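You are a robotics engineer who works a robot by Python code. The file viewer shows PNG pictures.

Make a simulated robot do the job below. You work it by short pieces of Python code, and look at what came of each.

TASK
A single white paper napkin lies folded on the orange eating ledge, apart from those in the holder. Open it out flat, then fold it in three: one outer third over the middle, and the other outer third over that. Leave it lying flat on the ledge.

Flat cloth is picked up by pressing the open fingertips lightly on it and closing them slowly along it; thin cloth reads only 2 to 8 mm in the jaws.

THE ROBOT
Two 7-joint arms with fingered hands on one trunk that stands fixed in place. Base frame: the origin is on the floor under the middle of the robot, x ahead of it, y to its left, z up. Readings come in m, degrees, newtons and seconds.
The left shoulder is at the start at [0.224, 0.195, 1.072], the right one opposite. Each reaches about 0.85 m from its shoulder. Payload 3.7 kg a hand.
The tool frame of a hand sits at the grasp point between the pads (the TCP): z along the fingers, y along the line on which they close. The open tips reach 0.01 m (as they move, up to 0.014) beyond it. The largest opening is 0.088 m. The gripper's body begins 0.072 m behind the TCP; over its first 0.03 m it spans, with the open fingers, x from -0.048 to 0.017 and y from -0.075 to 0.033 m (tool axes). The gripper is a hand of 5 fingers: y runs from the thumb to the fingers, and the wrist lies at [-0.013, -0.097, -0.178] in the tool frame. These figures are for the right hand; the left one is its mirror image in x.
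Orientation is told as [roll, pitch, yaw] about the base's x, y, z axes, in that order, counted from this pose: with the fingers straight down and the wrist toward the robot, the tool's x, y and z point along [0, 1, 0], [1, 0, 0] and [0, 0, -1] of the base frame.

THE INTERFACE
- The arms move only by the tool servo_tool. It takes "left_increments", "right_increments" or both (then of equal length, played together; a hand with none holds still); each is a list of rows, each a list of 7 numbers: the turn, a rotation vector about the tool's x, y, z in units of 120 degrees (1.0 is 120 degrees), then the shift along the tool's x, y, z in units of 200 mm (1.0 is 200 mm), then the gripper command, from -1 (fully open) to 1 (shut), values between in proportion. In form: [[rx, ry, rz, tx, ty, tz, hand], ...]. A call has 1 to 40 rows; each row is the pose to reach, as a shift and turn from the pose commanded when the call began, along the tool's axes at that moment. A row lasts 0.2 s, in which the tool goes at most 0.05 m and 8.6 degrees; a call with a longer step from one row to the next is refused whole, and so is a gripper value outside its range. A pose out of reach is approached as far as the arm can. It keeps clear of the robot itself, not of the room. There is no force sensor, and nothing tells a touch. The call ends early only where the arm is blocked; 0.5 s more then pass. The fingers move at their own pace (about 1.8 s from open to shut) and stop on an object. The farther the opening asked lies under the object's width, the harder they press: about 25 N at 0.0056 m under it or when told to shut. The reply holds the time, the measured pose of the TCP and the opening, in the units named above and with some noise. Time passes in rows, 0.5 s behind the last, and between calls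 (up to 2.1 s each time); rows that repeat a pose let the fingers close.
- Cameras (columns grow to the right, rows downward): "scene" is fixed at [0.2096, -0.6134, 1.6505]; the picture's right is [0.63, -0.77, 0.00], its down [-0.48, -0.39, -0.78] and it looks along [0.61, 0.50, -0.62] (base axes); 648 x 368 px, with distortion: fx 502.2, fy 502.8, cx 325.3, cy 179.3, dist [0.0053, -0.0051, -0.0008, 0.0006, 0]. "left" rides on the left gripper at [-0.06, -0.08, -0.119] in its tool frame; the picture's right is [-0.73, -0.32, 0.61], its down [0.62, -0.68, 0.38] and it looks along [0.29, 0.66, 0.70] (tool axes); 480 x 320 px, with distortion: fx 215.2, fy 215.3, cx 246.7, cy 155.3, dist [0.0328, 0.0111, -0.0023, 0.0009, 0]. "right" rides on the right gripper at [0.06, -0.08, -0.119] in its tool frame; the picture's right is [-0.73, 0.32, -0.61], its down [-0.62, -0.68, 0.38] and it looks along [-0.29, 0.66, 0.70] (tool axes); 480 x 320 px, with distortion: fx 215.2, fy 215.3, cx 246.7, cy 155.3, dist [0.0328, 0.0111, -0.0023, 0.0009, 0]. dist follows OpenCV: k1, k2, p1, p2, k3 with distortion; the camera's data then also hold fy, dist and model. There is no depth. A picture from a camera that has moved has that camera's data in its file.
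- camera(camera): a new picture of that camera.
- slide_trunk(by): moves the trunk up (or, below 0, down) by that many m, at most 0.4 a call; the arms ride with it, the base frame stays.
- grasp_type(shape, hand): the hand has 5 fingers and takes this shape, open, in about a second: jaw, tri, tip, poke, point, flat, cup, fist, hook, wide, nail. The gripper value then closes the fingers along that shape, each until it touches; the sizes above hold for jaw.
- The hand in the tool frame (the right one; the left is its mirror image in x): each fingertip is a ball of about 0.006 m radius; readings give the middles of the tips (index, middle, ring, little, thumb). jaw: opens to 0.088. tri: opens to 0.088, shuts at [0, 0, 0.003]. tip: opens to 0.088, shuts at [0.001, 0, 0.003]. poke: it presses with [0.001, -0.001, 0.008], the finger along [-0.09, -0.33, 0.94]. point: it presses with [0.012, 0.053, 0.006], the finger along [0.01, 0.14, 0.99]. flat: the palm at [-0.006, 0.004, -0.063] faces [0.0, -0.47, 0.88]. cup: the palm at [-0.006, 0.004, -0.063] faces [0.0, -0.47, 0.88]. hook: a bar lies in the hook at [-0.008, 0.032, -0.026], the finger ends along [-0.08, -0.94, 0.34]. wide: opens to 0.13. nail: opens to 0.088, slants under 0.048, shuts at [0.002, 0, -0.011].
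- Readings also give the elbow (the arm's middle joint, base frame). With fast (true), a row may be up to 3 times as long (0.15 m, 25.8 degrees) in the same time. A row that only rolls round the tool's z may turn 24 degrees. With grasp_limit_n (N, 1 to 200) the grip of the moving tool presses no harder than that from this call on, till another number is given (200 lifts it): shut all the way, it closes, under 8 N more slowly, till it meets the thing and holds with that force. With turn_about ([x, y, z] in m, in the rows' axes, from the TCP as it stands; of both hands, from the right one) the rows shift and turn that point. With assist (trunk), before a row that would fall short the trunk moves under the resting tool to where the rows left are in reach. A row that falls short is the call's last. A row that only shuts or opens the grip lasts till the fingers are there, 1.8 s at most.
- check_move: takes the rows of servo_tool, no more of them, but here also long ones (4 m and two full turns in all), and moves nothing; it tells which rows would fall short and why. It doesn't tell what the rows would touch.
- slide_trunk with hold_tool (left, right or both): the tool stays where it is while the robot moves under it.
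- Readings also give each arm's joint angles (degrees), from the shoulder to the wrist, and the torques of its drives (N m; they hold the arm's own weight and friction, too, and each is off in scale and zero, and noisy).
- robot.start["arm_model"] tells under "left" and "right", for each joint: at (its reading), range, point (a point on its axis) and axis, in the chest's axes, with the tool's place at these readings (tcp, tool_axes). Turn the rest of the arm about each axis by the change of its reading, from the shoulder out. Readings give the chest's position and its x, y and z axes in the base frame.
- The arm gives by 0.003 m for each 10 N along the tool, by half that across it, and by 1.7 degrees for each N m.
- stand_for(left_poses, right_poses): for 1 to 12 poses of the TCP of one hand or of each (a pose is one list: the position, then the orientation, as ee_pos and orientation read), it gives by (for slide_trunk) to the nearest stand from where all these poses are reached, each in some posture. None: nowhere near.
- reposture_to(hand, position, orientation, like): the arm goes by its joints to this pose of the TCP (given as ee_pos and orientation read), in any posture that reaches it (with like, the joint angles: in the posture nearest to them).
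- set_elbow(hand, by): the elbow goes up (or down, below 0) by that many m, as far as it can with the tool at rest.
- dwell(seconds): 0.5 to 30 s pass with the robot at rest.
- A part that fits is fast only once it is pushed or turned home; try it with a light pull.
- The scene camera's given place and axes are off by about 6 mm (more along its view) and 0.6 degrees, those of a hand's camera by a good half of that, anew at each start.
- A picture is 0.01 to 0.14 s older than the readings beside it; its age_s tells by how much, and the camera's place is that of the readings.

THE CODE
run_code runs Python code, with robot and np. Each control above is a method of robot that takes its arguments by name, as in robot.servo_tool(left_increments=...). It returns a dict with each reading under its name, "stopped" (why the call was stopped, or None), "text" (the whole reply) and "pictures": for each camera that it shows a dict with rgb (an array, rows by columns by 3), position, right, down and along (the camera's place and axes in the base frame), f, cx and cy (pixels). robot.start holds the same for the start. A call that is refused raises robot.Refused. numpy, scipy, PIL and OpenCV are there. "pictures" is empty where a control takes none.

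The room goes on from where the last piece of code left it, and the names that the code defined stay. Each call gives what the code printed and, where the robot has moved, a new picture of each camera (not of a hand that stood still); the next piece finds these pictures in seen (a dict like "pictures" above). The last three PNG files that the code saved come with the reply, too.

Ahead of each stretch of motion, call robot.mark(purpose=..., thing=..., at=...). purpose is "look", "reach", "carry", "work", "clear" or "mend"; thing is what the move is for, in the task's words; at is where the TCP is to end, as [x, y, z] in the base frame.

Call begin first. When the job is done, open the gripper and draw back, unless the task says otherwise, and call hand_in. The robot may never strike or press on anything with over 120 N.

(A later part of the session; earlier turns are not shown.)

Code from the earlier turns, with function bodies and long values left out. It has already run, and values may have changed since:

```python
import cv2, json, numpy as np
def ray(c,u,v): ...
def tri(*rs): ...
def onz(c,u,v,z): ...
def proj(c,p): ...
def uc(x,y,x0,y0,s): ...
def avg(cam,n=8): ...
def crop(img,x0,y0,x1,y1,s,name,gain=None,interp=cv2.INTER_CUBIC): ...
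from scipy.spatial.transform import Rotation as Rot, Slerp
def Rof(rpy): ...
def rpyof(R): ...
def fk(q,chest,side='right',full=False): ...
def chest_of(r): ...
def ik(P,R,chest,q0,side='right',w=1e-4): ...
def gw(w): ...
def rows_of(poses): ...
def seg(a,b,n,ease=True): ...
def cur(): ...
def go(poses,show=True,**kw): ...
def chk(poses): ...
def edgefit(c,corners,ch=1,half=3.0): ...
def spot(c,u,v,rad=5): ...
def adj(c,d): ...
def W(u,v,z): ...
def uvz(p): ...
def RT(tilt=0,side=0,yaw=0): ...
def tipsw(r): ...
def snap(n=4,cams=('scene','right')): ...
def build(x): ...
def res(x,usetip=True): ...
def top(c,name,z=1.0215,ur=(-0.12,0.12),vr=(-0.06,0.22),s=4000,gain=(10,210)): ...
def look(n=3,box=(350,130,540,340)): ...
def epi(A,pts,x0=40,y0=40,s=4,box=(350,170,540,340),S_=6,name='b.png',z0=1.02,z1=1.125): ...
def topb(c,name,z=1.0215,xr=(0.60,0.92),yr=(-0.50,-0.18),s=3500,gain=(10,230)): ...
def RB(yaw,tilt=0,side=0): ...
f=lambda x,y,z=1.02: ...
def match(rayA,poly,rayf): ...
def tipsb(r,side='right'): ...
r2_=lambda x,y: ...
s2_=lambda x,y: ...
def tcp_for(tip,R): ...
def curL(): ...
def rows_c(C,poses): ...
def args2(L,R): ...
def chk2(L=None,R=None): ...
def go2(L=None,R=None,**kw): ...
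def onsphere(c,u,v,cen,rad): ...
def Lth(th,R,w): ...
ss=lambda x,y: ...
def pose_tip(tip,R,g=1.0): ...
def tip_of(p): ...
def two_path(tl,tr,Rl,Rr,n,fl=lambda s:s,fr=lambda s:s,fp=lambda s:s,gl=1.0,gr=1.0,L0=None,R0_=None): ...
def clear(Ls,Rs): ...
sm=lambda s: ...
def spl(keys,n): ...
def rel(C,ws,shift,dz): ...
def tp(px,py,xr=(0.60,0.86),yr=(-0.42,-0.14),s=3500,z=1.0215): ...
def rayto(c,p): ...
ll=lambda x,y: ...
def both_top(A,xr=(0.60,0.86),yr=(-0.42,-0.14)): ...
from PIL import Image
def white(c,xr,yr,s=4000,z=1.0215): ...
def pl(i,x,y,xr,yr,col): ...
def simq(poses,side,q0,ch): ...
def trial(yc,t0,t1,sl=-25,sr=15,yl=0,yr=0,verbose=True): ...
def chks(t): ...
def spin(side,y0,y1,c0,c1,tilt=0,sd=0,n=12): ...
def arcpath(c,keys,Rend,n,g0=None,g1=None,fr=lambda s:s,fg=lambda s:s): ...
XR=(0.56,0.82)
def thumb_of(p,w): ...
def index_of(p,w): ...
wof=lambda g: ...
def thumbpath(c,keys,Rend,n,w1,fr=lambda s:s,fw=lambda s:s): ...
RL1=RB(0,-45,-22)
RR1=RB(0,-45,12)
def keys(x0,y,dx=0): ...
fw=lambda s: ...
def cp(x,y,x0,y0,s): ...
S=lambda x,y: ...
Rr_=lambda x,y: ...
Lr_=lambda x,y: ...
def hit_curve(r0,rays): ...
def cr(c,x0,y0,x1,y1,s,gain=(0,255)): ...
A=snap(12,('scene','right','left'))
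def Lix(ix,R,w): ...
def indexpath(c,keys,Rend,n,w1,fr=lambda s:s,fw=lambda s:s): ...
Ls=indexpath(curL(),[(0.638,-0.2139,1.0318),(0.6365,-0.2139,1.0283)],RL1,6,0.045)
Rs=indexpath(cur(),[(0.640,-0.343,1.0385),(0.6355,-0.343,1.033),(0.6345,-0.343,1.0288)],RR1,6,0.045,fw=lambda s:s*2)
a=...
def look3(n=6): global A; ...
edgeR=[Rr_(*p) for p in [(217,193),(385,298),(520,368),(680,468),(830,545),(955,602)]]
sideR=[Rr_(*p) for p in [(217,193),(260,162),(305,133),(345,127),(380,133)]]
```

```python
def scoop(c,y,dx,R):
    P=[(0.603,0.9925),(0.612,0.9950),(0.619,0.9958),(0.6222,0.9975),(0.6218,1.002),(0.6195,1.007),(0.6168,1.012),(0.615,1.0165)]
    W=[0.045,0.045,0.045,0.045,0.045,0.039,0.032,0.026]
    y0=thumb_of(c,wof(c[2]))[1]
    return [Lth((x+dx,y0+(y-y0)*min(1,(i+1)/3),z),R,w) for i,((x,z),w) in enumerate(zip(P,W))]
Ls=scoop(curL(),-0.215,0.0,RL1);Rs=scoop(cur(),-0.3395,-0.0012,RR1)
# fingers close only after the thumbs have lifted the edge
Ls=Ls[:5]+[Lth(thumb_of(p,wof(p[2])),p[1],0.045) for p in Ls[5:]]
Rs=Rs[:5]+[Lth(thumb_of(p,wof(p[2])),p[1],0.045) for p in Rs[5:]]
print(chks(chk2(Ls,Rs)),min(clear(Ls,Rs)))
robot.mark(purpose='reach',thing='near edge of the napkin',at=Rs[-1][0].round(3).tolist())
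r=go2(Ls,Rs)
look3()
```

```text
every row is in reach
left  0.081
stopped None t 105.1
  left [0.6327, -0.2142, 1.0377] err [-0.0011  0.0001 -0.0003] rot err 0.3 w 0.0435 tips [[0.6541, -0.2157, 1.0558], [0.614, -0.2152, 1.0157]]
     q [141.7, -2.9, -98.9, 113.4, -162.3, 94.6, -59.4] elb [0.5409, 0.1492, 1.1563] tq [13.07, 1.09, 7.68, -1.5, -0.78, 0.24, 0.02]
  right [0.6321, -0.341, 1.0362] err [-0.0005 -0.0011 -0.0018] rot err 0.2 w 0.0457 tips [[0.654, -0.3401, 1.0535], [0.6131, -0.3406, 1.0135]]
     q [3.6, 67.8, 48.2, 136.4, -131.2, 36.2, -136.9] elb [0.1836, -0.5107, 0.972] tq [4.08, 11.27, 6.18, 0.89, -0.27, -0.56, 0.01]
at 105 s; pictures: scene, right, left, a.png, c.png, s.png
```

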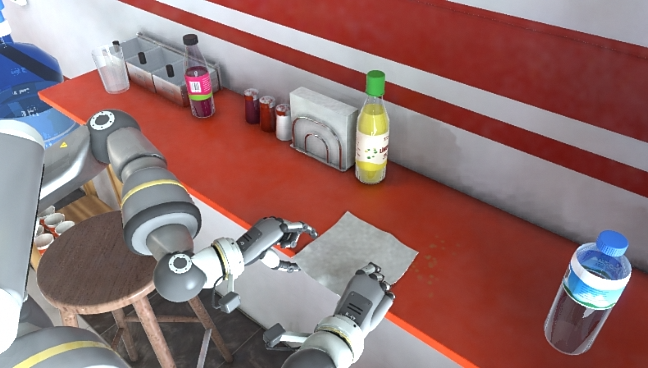

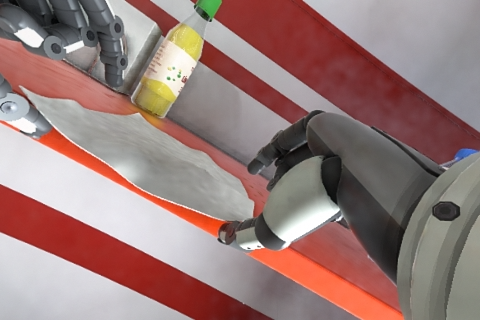

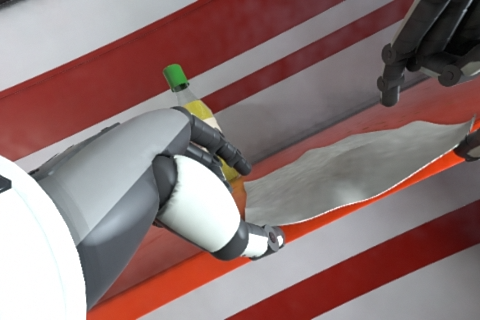

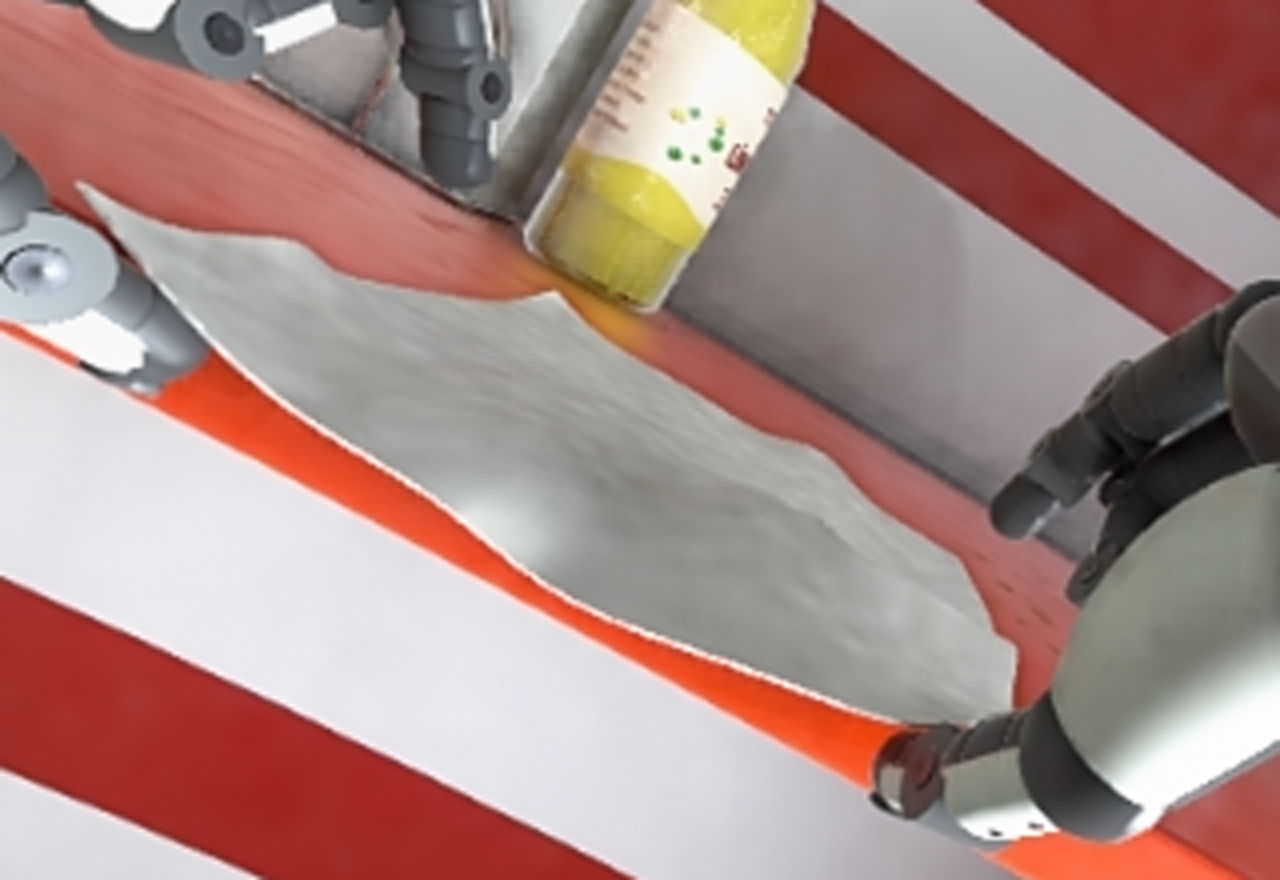

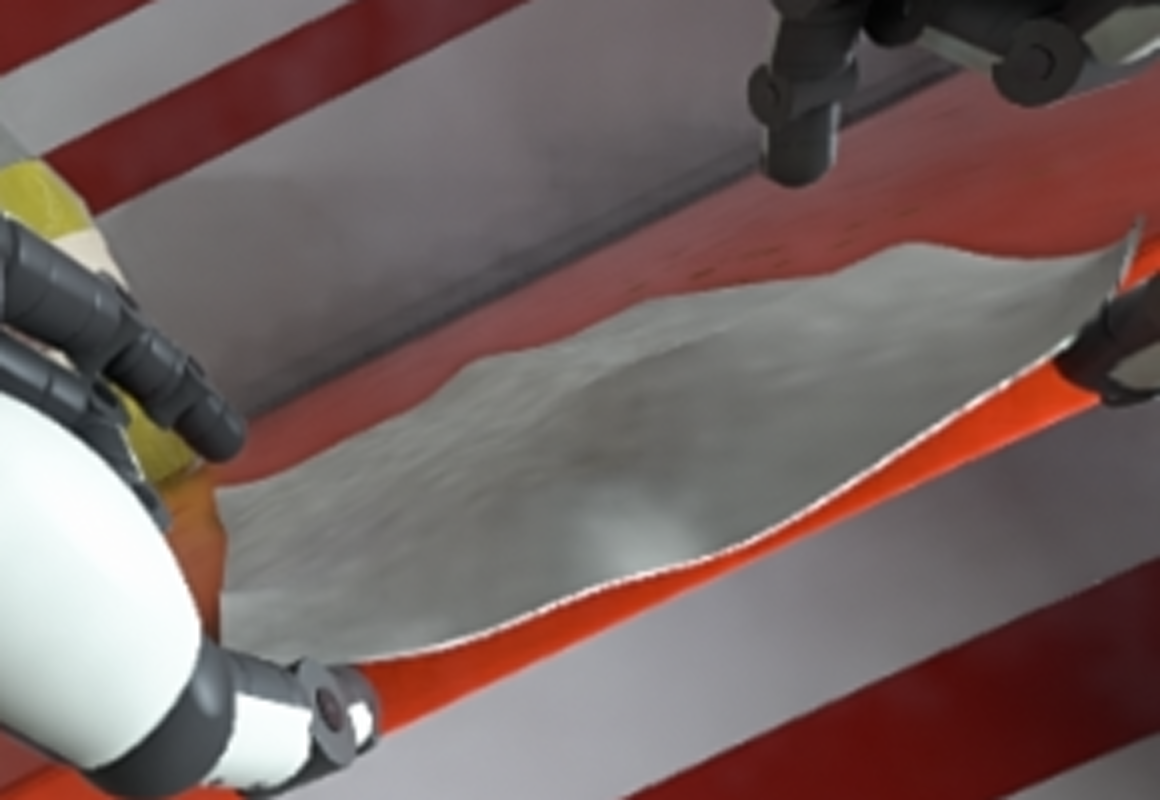

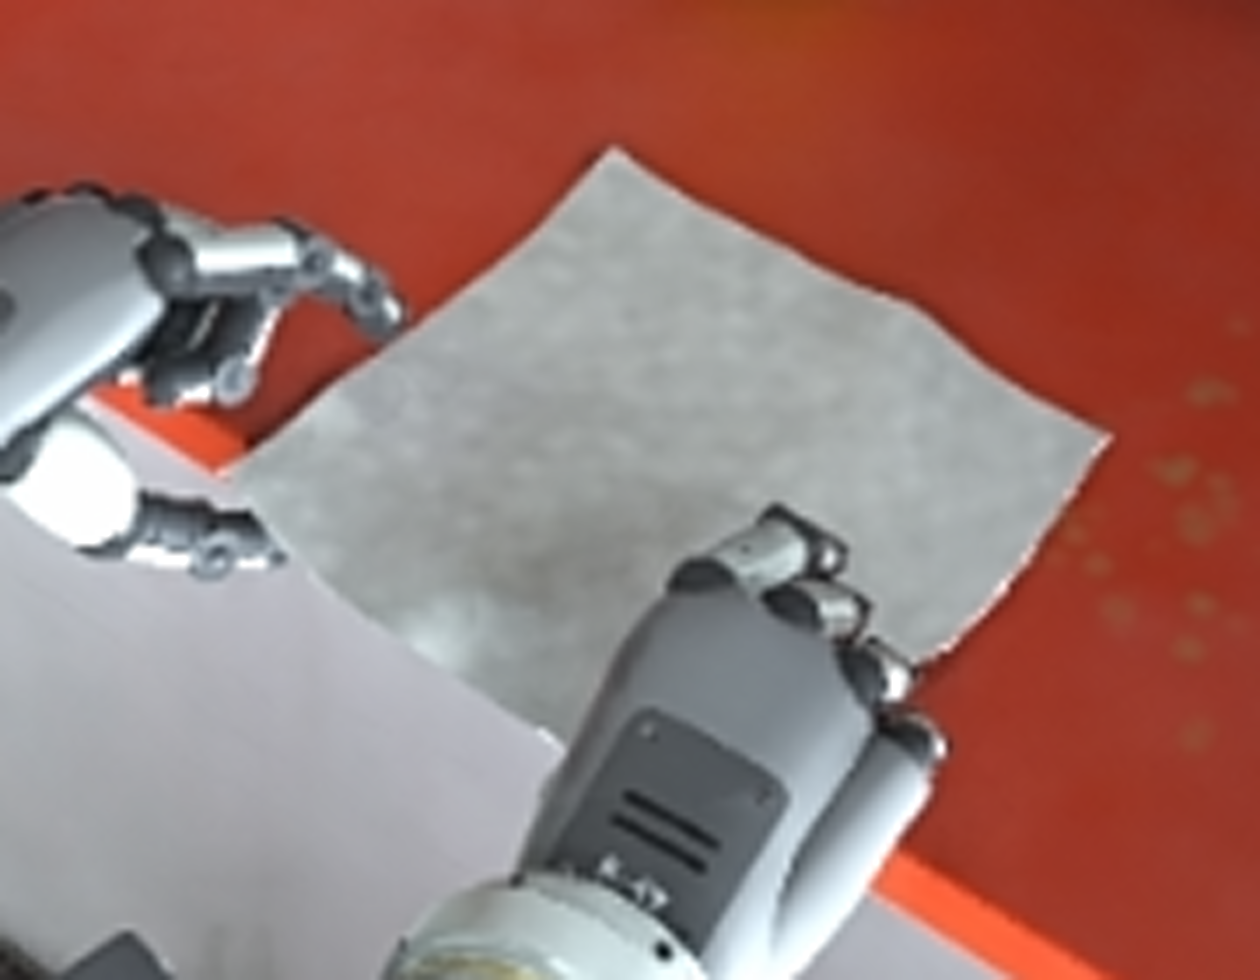

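```python
def closerows(c,th1,ws=(0.037,0.029,0.021,0.013,0.006,0,0,0)):
    w0=wof(c[2]);th0=thumb_of(c,w0);out=[];wl=[w0]+list(ws)
    for i,w in enumerate(ws):
        wg=0.5*(wl[i]+w)          # the hand follows half a row behind the fingers
        s=min(1,(i+1)/6);th=th0*(1-s)+np.array(th1)*s
        p=Lth(th,c[1],wg);out.append((p[0],p[1],gw(w)))
    return out
Ls=closerows(curL(),(0.619,-0.215,1.0215));Rs=closerows(cur(),(0.6185,-0.3395,1.0222))
print(chks(chk2(Ls,Rs)))
robot.mark(purpose='reach',thing='near corners of the napkin',at=Rs[-1][0].round(3).tolist())
r=go2(Ls,Rs,grasp_limit_n=9)
look3()
```

```text
every row is in reach
left 
stopped None t 107.6
  left [0.6208, -0.2154, 1.0262] err [-0.0011 -0.0011 -0.0009] rot err 0.2 w 0.0 tips [[0.6255, -0.218, 1.0266], [0.6191, -0.2166, 1.0187]]
     q [141.0, -4.0, -99.8, 114.9, -163.0, 96.9, -58.1] elb [0.546, 0.1396, 1.1489] tq [12.58, 2.13, 7.58, -1.41, -0.71, 0.15, 0.0]
  right [0.6225, -0.3401, 1.0273] err [ 0.0011 -0.0002 -0.0005] rot err 0.2 w 0.0001 tips [[0.6296, -0.3379, 1.0287], [0.6209, -0.3396, 1.0201]]
     q [2.0, 64.7, 49.1, 138.2, -130.9, 36.1, -139.1] elb [0.1704, -0.5039, 0.9642] tq [2.85, 11.24, 6.4, 0.72, -0.16, -0.63, 0.01]
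at 108 s; pictures: scene, right, left, a.png, c.png, s.png
```

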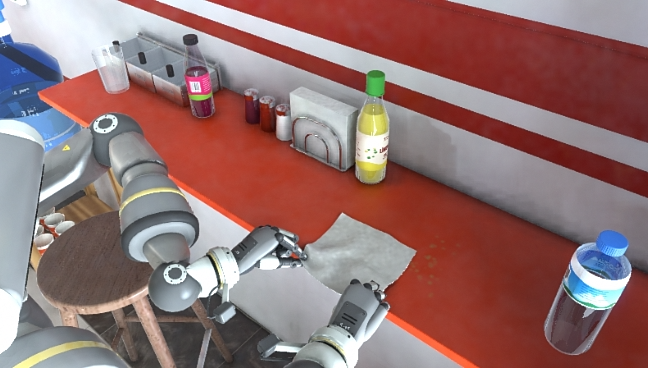

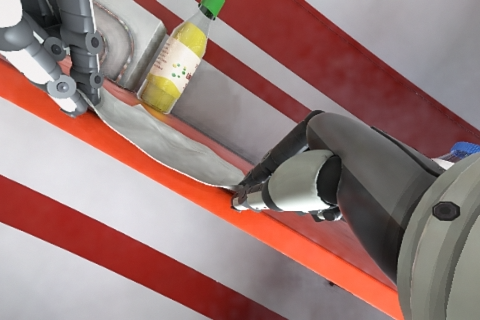

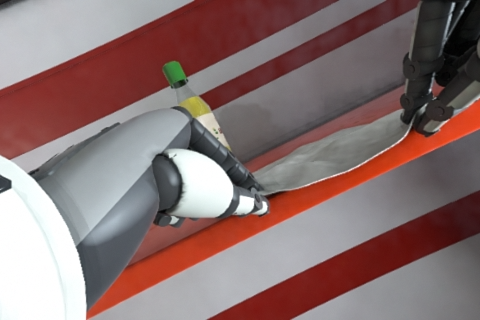

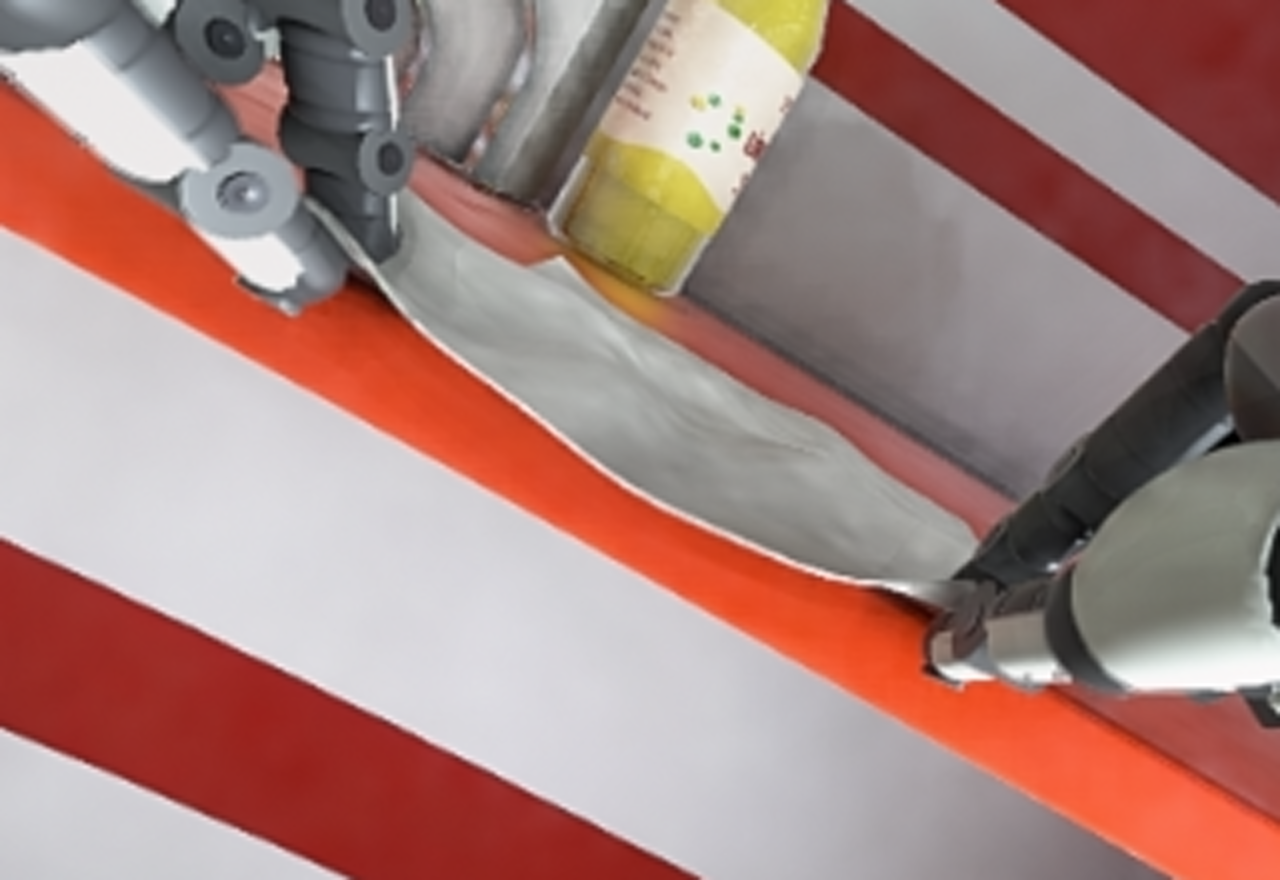

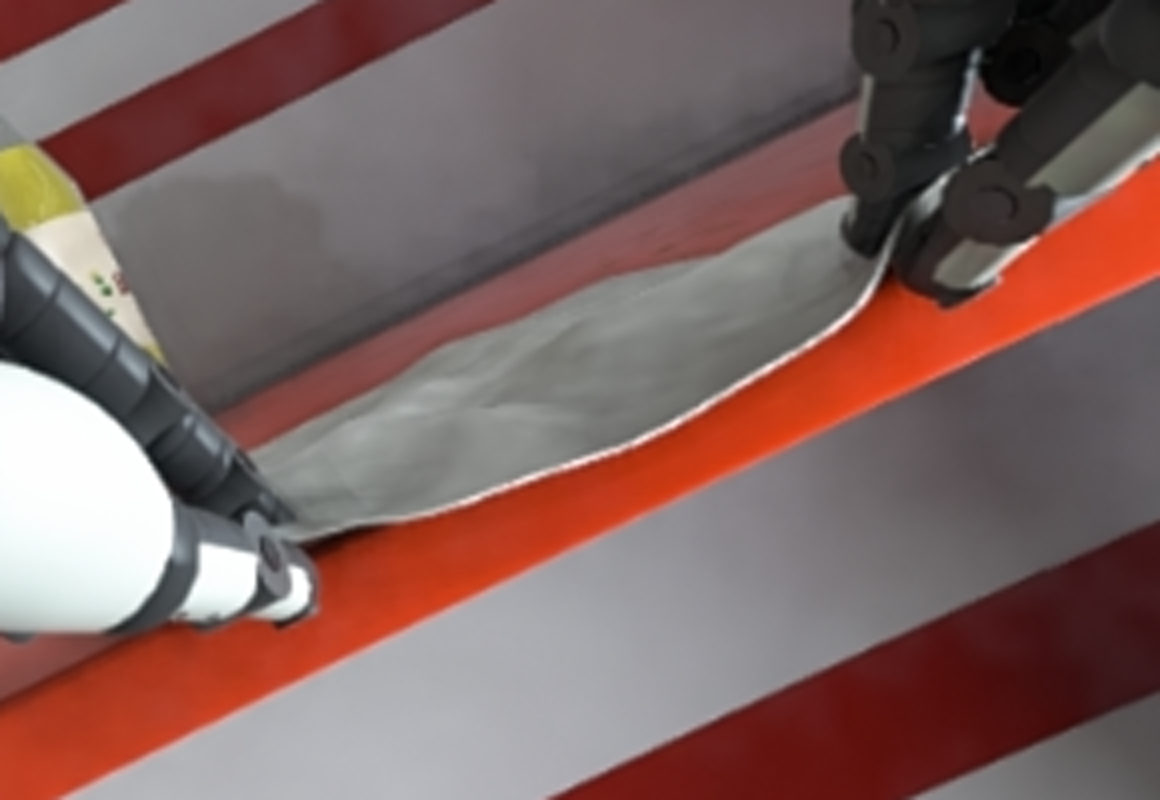

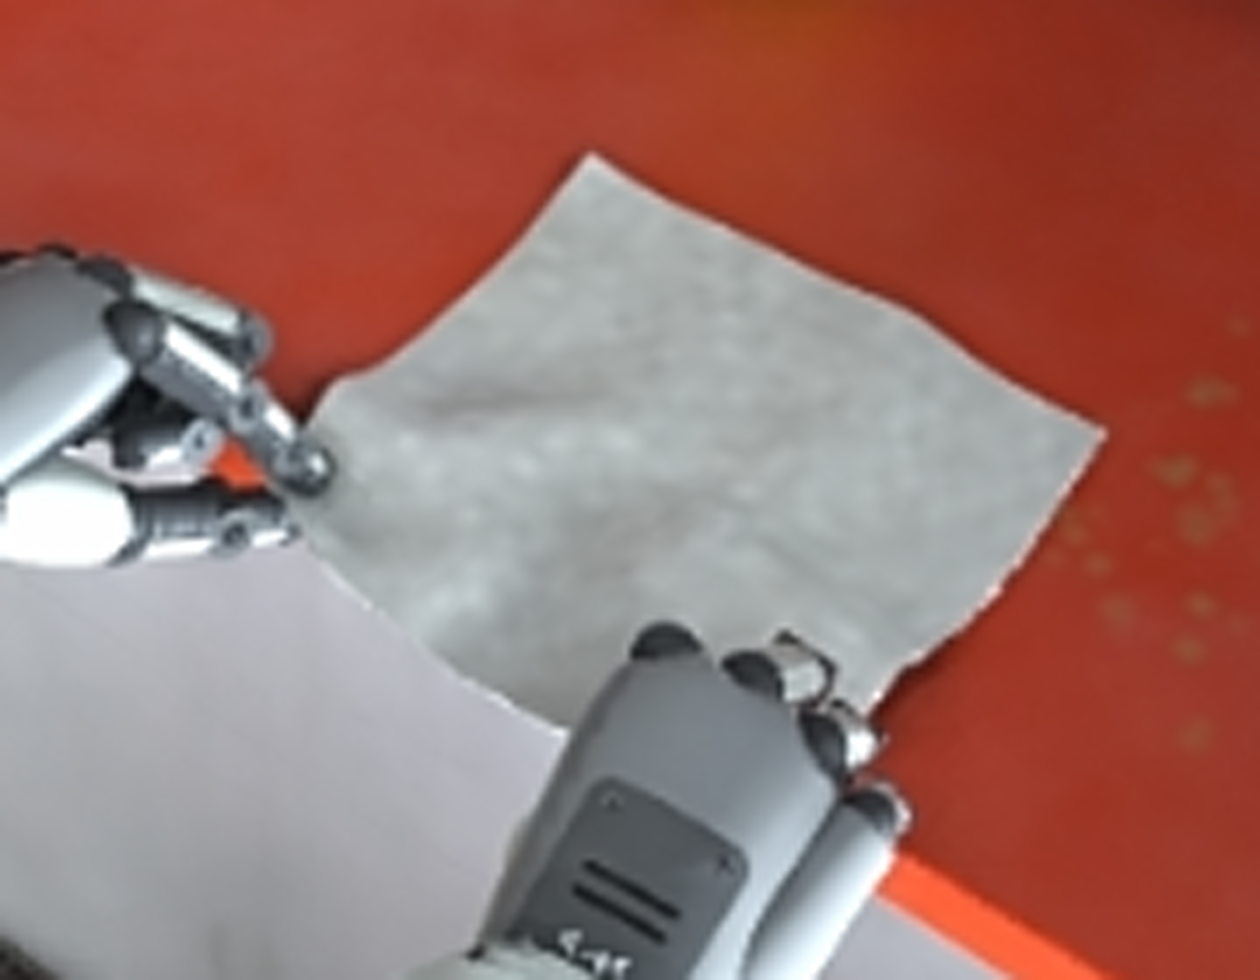

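```python
topb(A['scene'],'s.png',xr=XR,yr=(-0.42,-0.14),gain=(10,255))
print(tip_of(curL()),tip_of(cur()))
RL2=RB(0,0,-22);RR2=RB(0,0,12)
Ls=arcpath(curL(),[(0.6225,-0.2135,1.037),(0.631,-0.212,1.052),(0.650,-0.2115,1.062)],RL2,10)
Rs=arcpath(cur(),[(0.6215,-0.3405,1.0375),(0.630,-0.3415,1.0525),(0.649,-0.342,1.063)],RR2,10)
print(chks(chk2(Ls,Rs)),min(clear(Ls,Rs)))
robot.mark(purpose='work',thing='near third of the napkin',at=Rs[-1][0].round(3).tolist())
r=go2(Ls,Rs)
A=snap(4,('scene','right','left'))
both_top(A,xr=XR)
```

```text
[ 0.6239 -0.2154  1.0251] [ 0.6234 -0.3393  1.0258]
every row is in reach
left  0.082
stopped None t 110.4
  left [0.65, -0.211, 1.0653] err [ 0.     -0.0006  0.0005] rot err 0.2 w 0.0 tips [[0.6549, -0.2136, 1.0623], [0.6477, -0.212, 1.0613]]
     q [138.1, 0.0, -75.9, 91.9, -116.2, 86.0, -80.9] elb [0.5478, 0.1646, 1.1474] tq [14.3, 1.27, 7.67, -0.97, -0.55, -0.23, -0.03]
  right [0.6491, -0.3425, 1.0661] err [0.0001 0.0001 0.0002] rot err 0.2 w 0.0001 tips [[0.6541, -0.3395, 1.0632], [0.6468, -0.3427, 1.0633]]
     q [2.2, 101.2, 57.1, 110.3, -83.5, 70.0, -144.5] elb [0.2897, -0.5171, 1.1393] tq [8.03, 10.82, 7.22, -1.58, -0.25, -0.54, 0.03]
at 110 s; pictures: scene, right, left, s.png, a.png, c.png
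```

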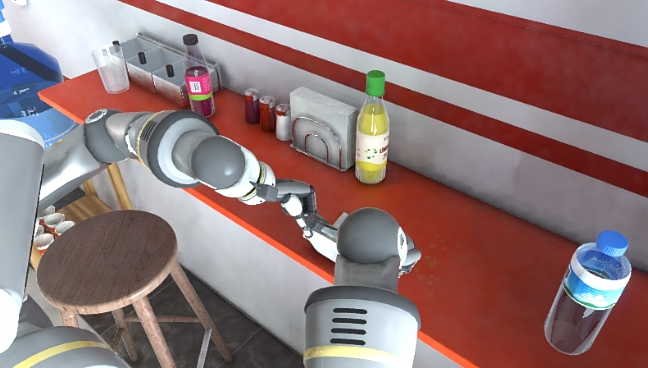

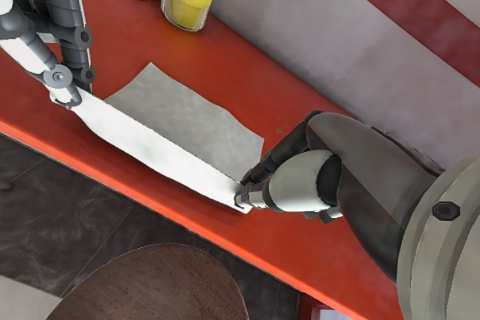

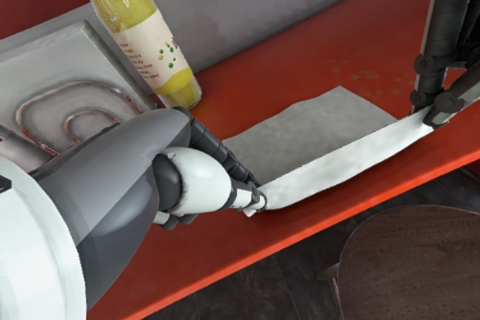

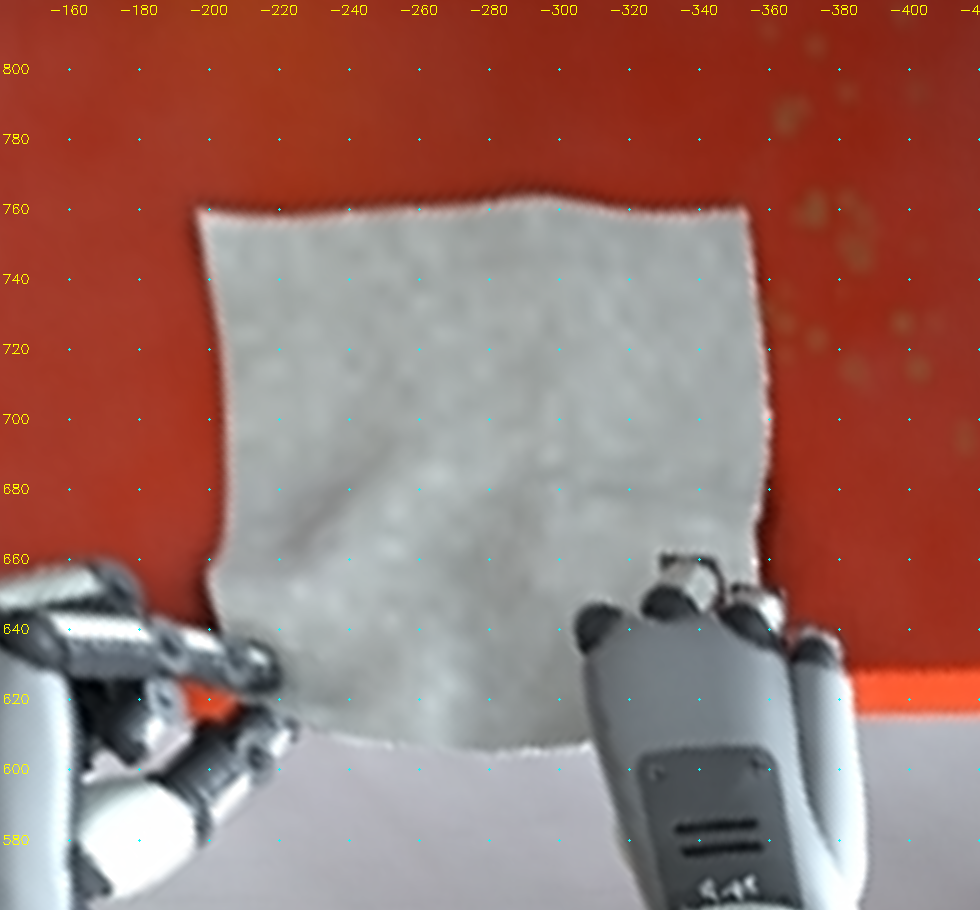

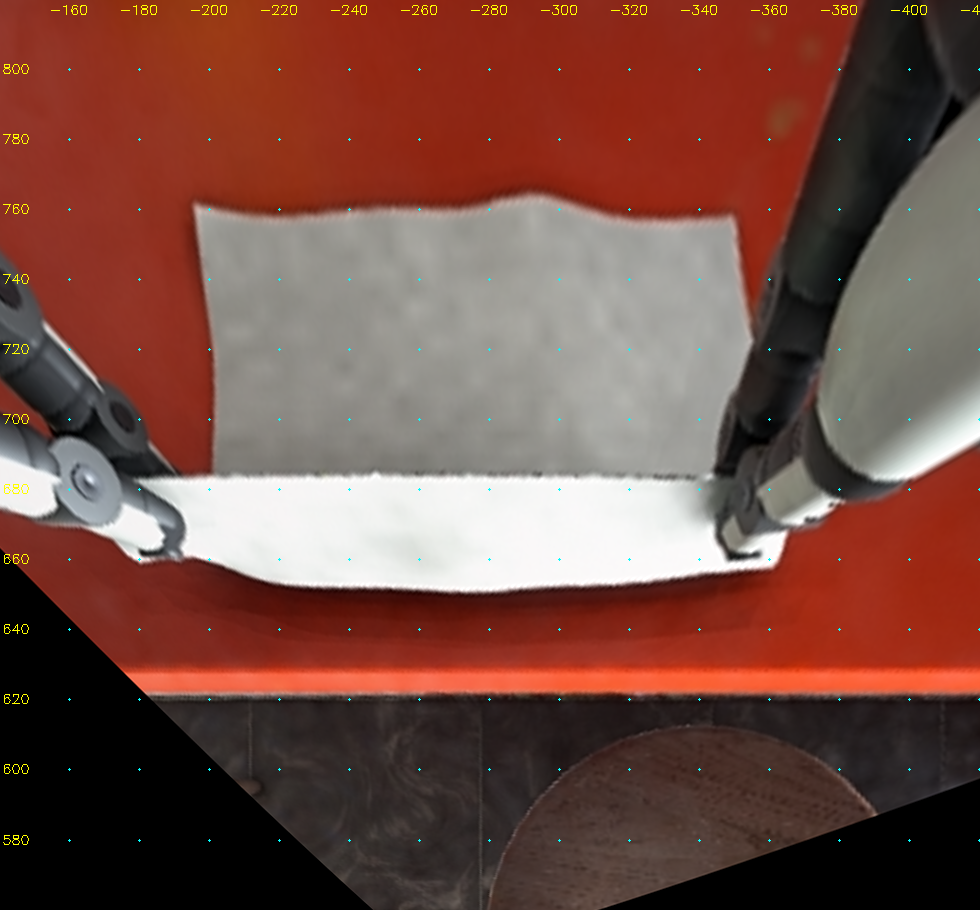

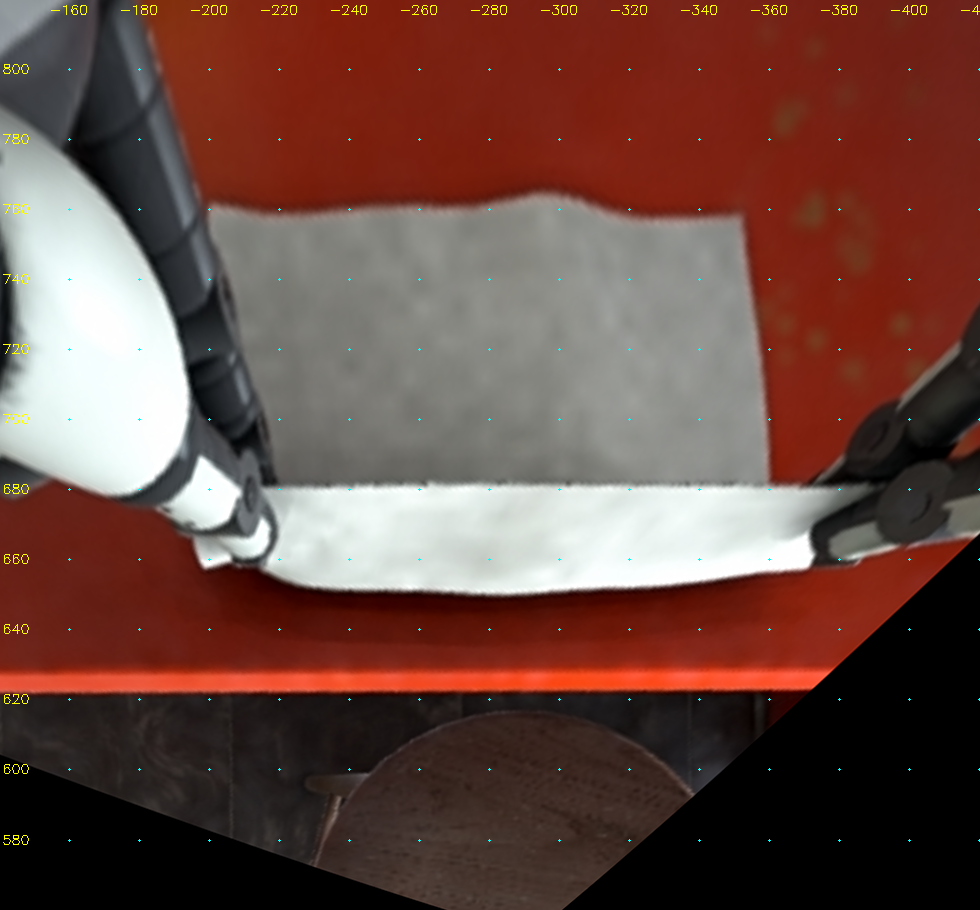

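```python
RL3=RB(0,38,-22);RR3=RB(0,38,12)
Ls=arcpath(curL(),[(0.668,-0.2115,1.0585),(0.685,-0.2115,1.0485),(0.696,-0.2115,1.0345)],RL3,9)
Rs=arcpath(cur(),[(0.667,-0.342,1.059),(0.684,-0.342,1.049),(0.695,-0.342,1.035)],RR3,9)
print(chk2(Ls,Rs),min(clear(Ls,Rs)))
robot.mark(purpose='work',thing='near third of the napkin',at=Rs[-1][0].round(3).tolist())
r=go2(Ls,Rs)
A=snap(4,('scene','right','left'))
both_top(A,xr=XR)
```

```text
every row is in reach
left fingertips at the last pose, as now bent (base frame): [[0.699, -0.213, 1.031], [0.722, -0.186, 1.071], [0.72, -0.171, 1.073], [0.72, -0.16, 1.074], [0.694, -0.212, 1.036]]
right fingertips at the last pose, as now bent (base frame): [[0.699, -0.34, 1.031], [0.725, -0.36, 1.074], [0.725, -0.375, 1.078], [0.726, -0.386, 1.079], [0.694, -0.343, 1.035]] 0.087
stopped None t 113.5
  left [0.6959, -0.2108, 1.0364] err [-0.0018 -0.0004 -0.0003] rot err 0.1 w 0.0 tips [[0.6979, -0.2134, 1.031], [0.6933, -0.2121, 1.0353]]
     q [140.5, -10.3, -83.1, 46.4, -74.8, 87.0, -107.5] elb [0.5356, 0.1071, 1.1522] tq [17.52, 1.68, 5.55, -0.68, -0.1, 0.04, -0.11]
  right [0.6972, -0.3441, 1.0385] err [ 0.0004 -0.0015  0.0012] rot err 0.1 w 0.0001 tips [[0.6976, -0.3416, 1.0335], [0.6948, -0.3449, 1.0362]]
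     q [-16.1, 130.4, 54.8, 68.7, -57.3, 92.0, -159.7] elb [0.4218, -0.432, 1.196] tq [15.66, 6.31, 5.99, -2.8, -0.17, 0.06, -0.09]
at 114 s; pictures: scene, right, left, a.png, c.png
```

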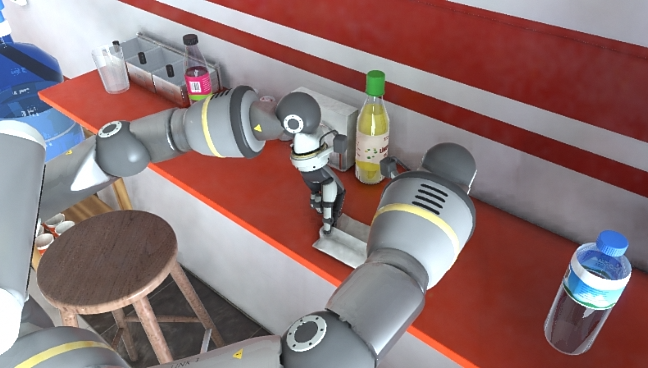

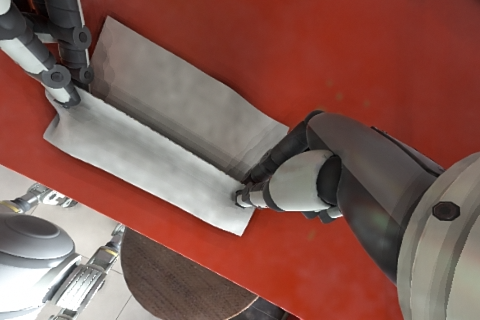

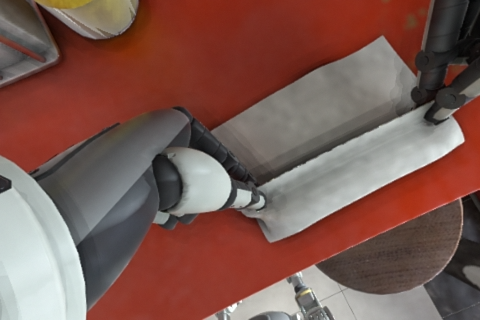

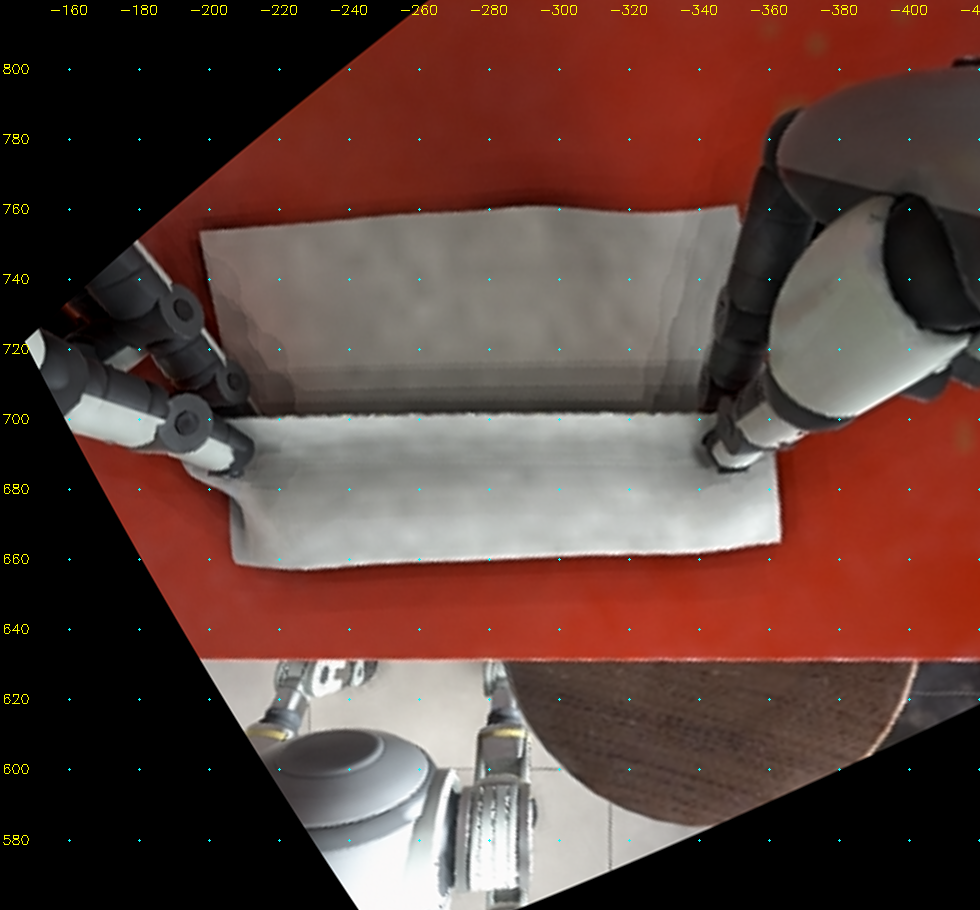

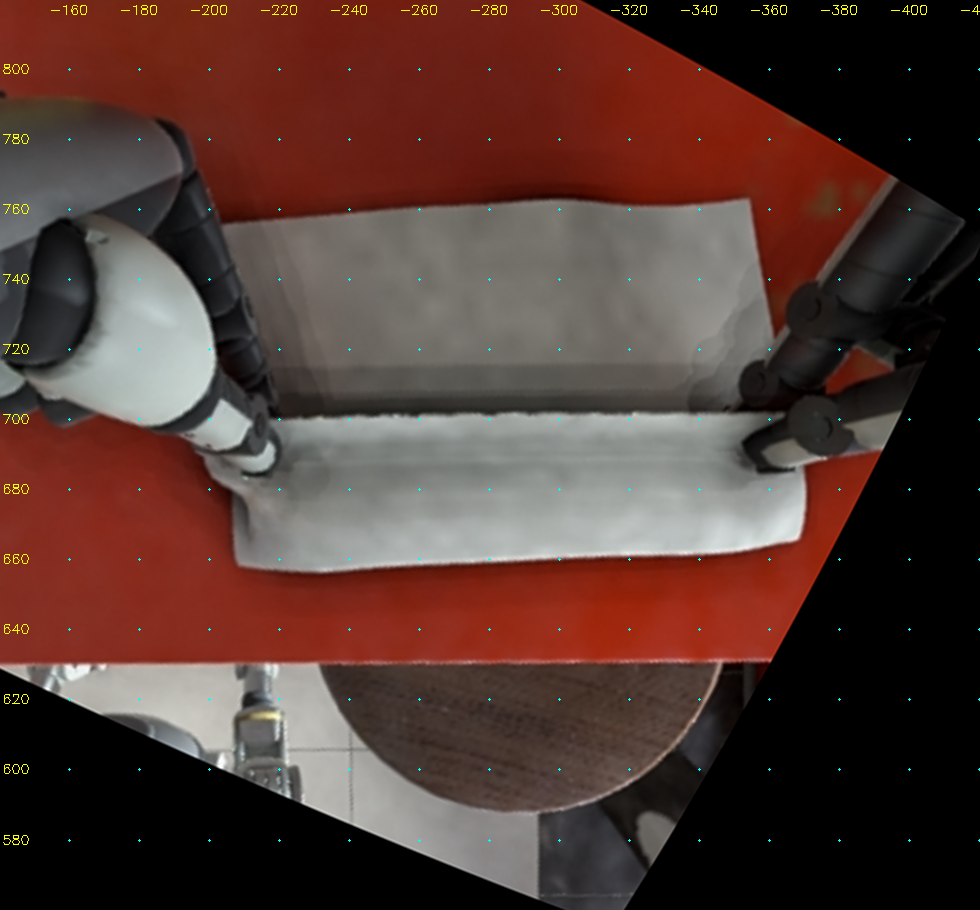

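```python
def release(c,dx0,dz0,ws=(0,0,0.006,0.012,0.018,0.024,0.030,0.030),fx=0.006):
    out=[];sy=-c[1][2,1]
    for i,w in enumerate(ws):
        s=min(1,(i+1)/2);f=max(0,(i-3)/(len(ws)-4))
        out.append((c[0]+np.array([dx0*s+fx*f,0,dz0*s+sy*w/2+0.002*f]),c[1],gw(w)))
    return out
Ls=release(curL(),-0.003,0.0);Rs=release(cur(),0.0015,-0.002)
for a,b in zip(Ls,Rs): print(thumb_of(a,wof(a[2])).round(4),index_of(a,wof(a[2])).round(4),thumb_of(b,wof(b[2])).round(4),index_of(b,wof(b[2])).round(4))
print(chks(chk2(Ls,Rs)))
robot.mark(purpose='clear',thing='near third of the napkin',at=Rs[-1][0].round(3).tolist())
r=go2(Ls,Rs)
A=snap(4,('scene','right','left'))
both_top(A,xr=XR)
crop(A['scene']['raw'],280,190,440,300,7,'s.png')
```

```text
[ 0.6903 -0.2111  1.0389] [ 0.6992 -0.2115  1.0308] [ 0.6916 -0.3422  1.0385] [ 0.7005 -0.342   1.0303]
[ 0.6888 -0.2111  1.0389] [ 0.6977 -0.2115  1.0308] [ 0.6924 -0.3422  1.0375] [ 0.7012 -0.342   1.0293]
[ 0.6865 -0.2111  1.0426] [ 0.7001 -0.2115  1.0308] [ 0.69   -0.3422  1.0412] [ 0.7036 -0.342   1.0293]
[ 0.6841 -0.2111  1.0463] [ 0.7025 -0.2115  1.0308] [ 0.6876 -0.3422  1.0449] [ 0.706  -0.342   1.0293]
[ 0.6833 -0.2111  1.0505] [ 0.7063 -0.2115  1.0313] [ 0.6868 -0.3422  1.049 ] [ 0.7098 -0.342   1.0298]
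[ 0.6824 -0.2111  1.0547] [ 0.7102 -0.2115  1.0318] [ 0.6859 -0.3422  1.0532] [ 0.7137 -0.342   1.0303]
[ 0.6815 -0.2111  1.0589] [ 0.714  -0.2115  1.0323] [ 0.6851 -0.3422  1.0574] [ 0.7175 -0.342   1.0308]
[ 0.683  -0.2111  1.0594] [ 0.7155 -0.2115  1.0328] [ 0.6866 -0.3422  1.0579] [ 0.719  -0.342   1.0313]
every row is in reach
left 
stopped None t 115.6
  left [0.6995, -0.212, 1.0472] err [-0.0012 -0.0016 -0.0007] rot err 0.1 w 0.0266 tips [[0.7132, -0.2134, 1.0323], [0.6815, -0.2127, 1.0584]]
     q [141.6, -11.6, -82.5, 43.2, -74.3, 88.4, -109.0] elb [0.5335, 0.0986, 1.1571] tq [17.36, 1.89, 5.89, -0.46, 0.07, -0.27, -0.02]
  right [0.7042, -0.3444, 1.0459] err [-0.0001 -0.0018 -0.0006] rot err 0.1 w 0.027 tips [[0.7181, -0.3442, 1.0314], [0.6862, -0.3434, 1.057]]
     q [-16.4, 132.3, 55.1, 65.2, -56.5, 93.3, -161.1] elb [0.4298, -0.424, 1.2024] tq [15.57, 6.84, 6.06, -2.21, 0.16, -0.06, -0.02]
at 116 s; pictures: scene, right, left, a.png, c.png, s.png
```

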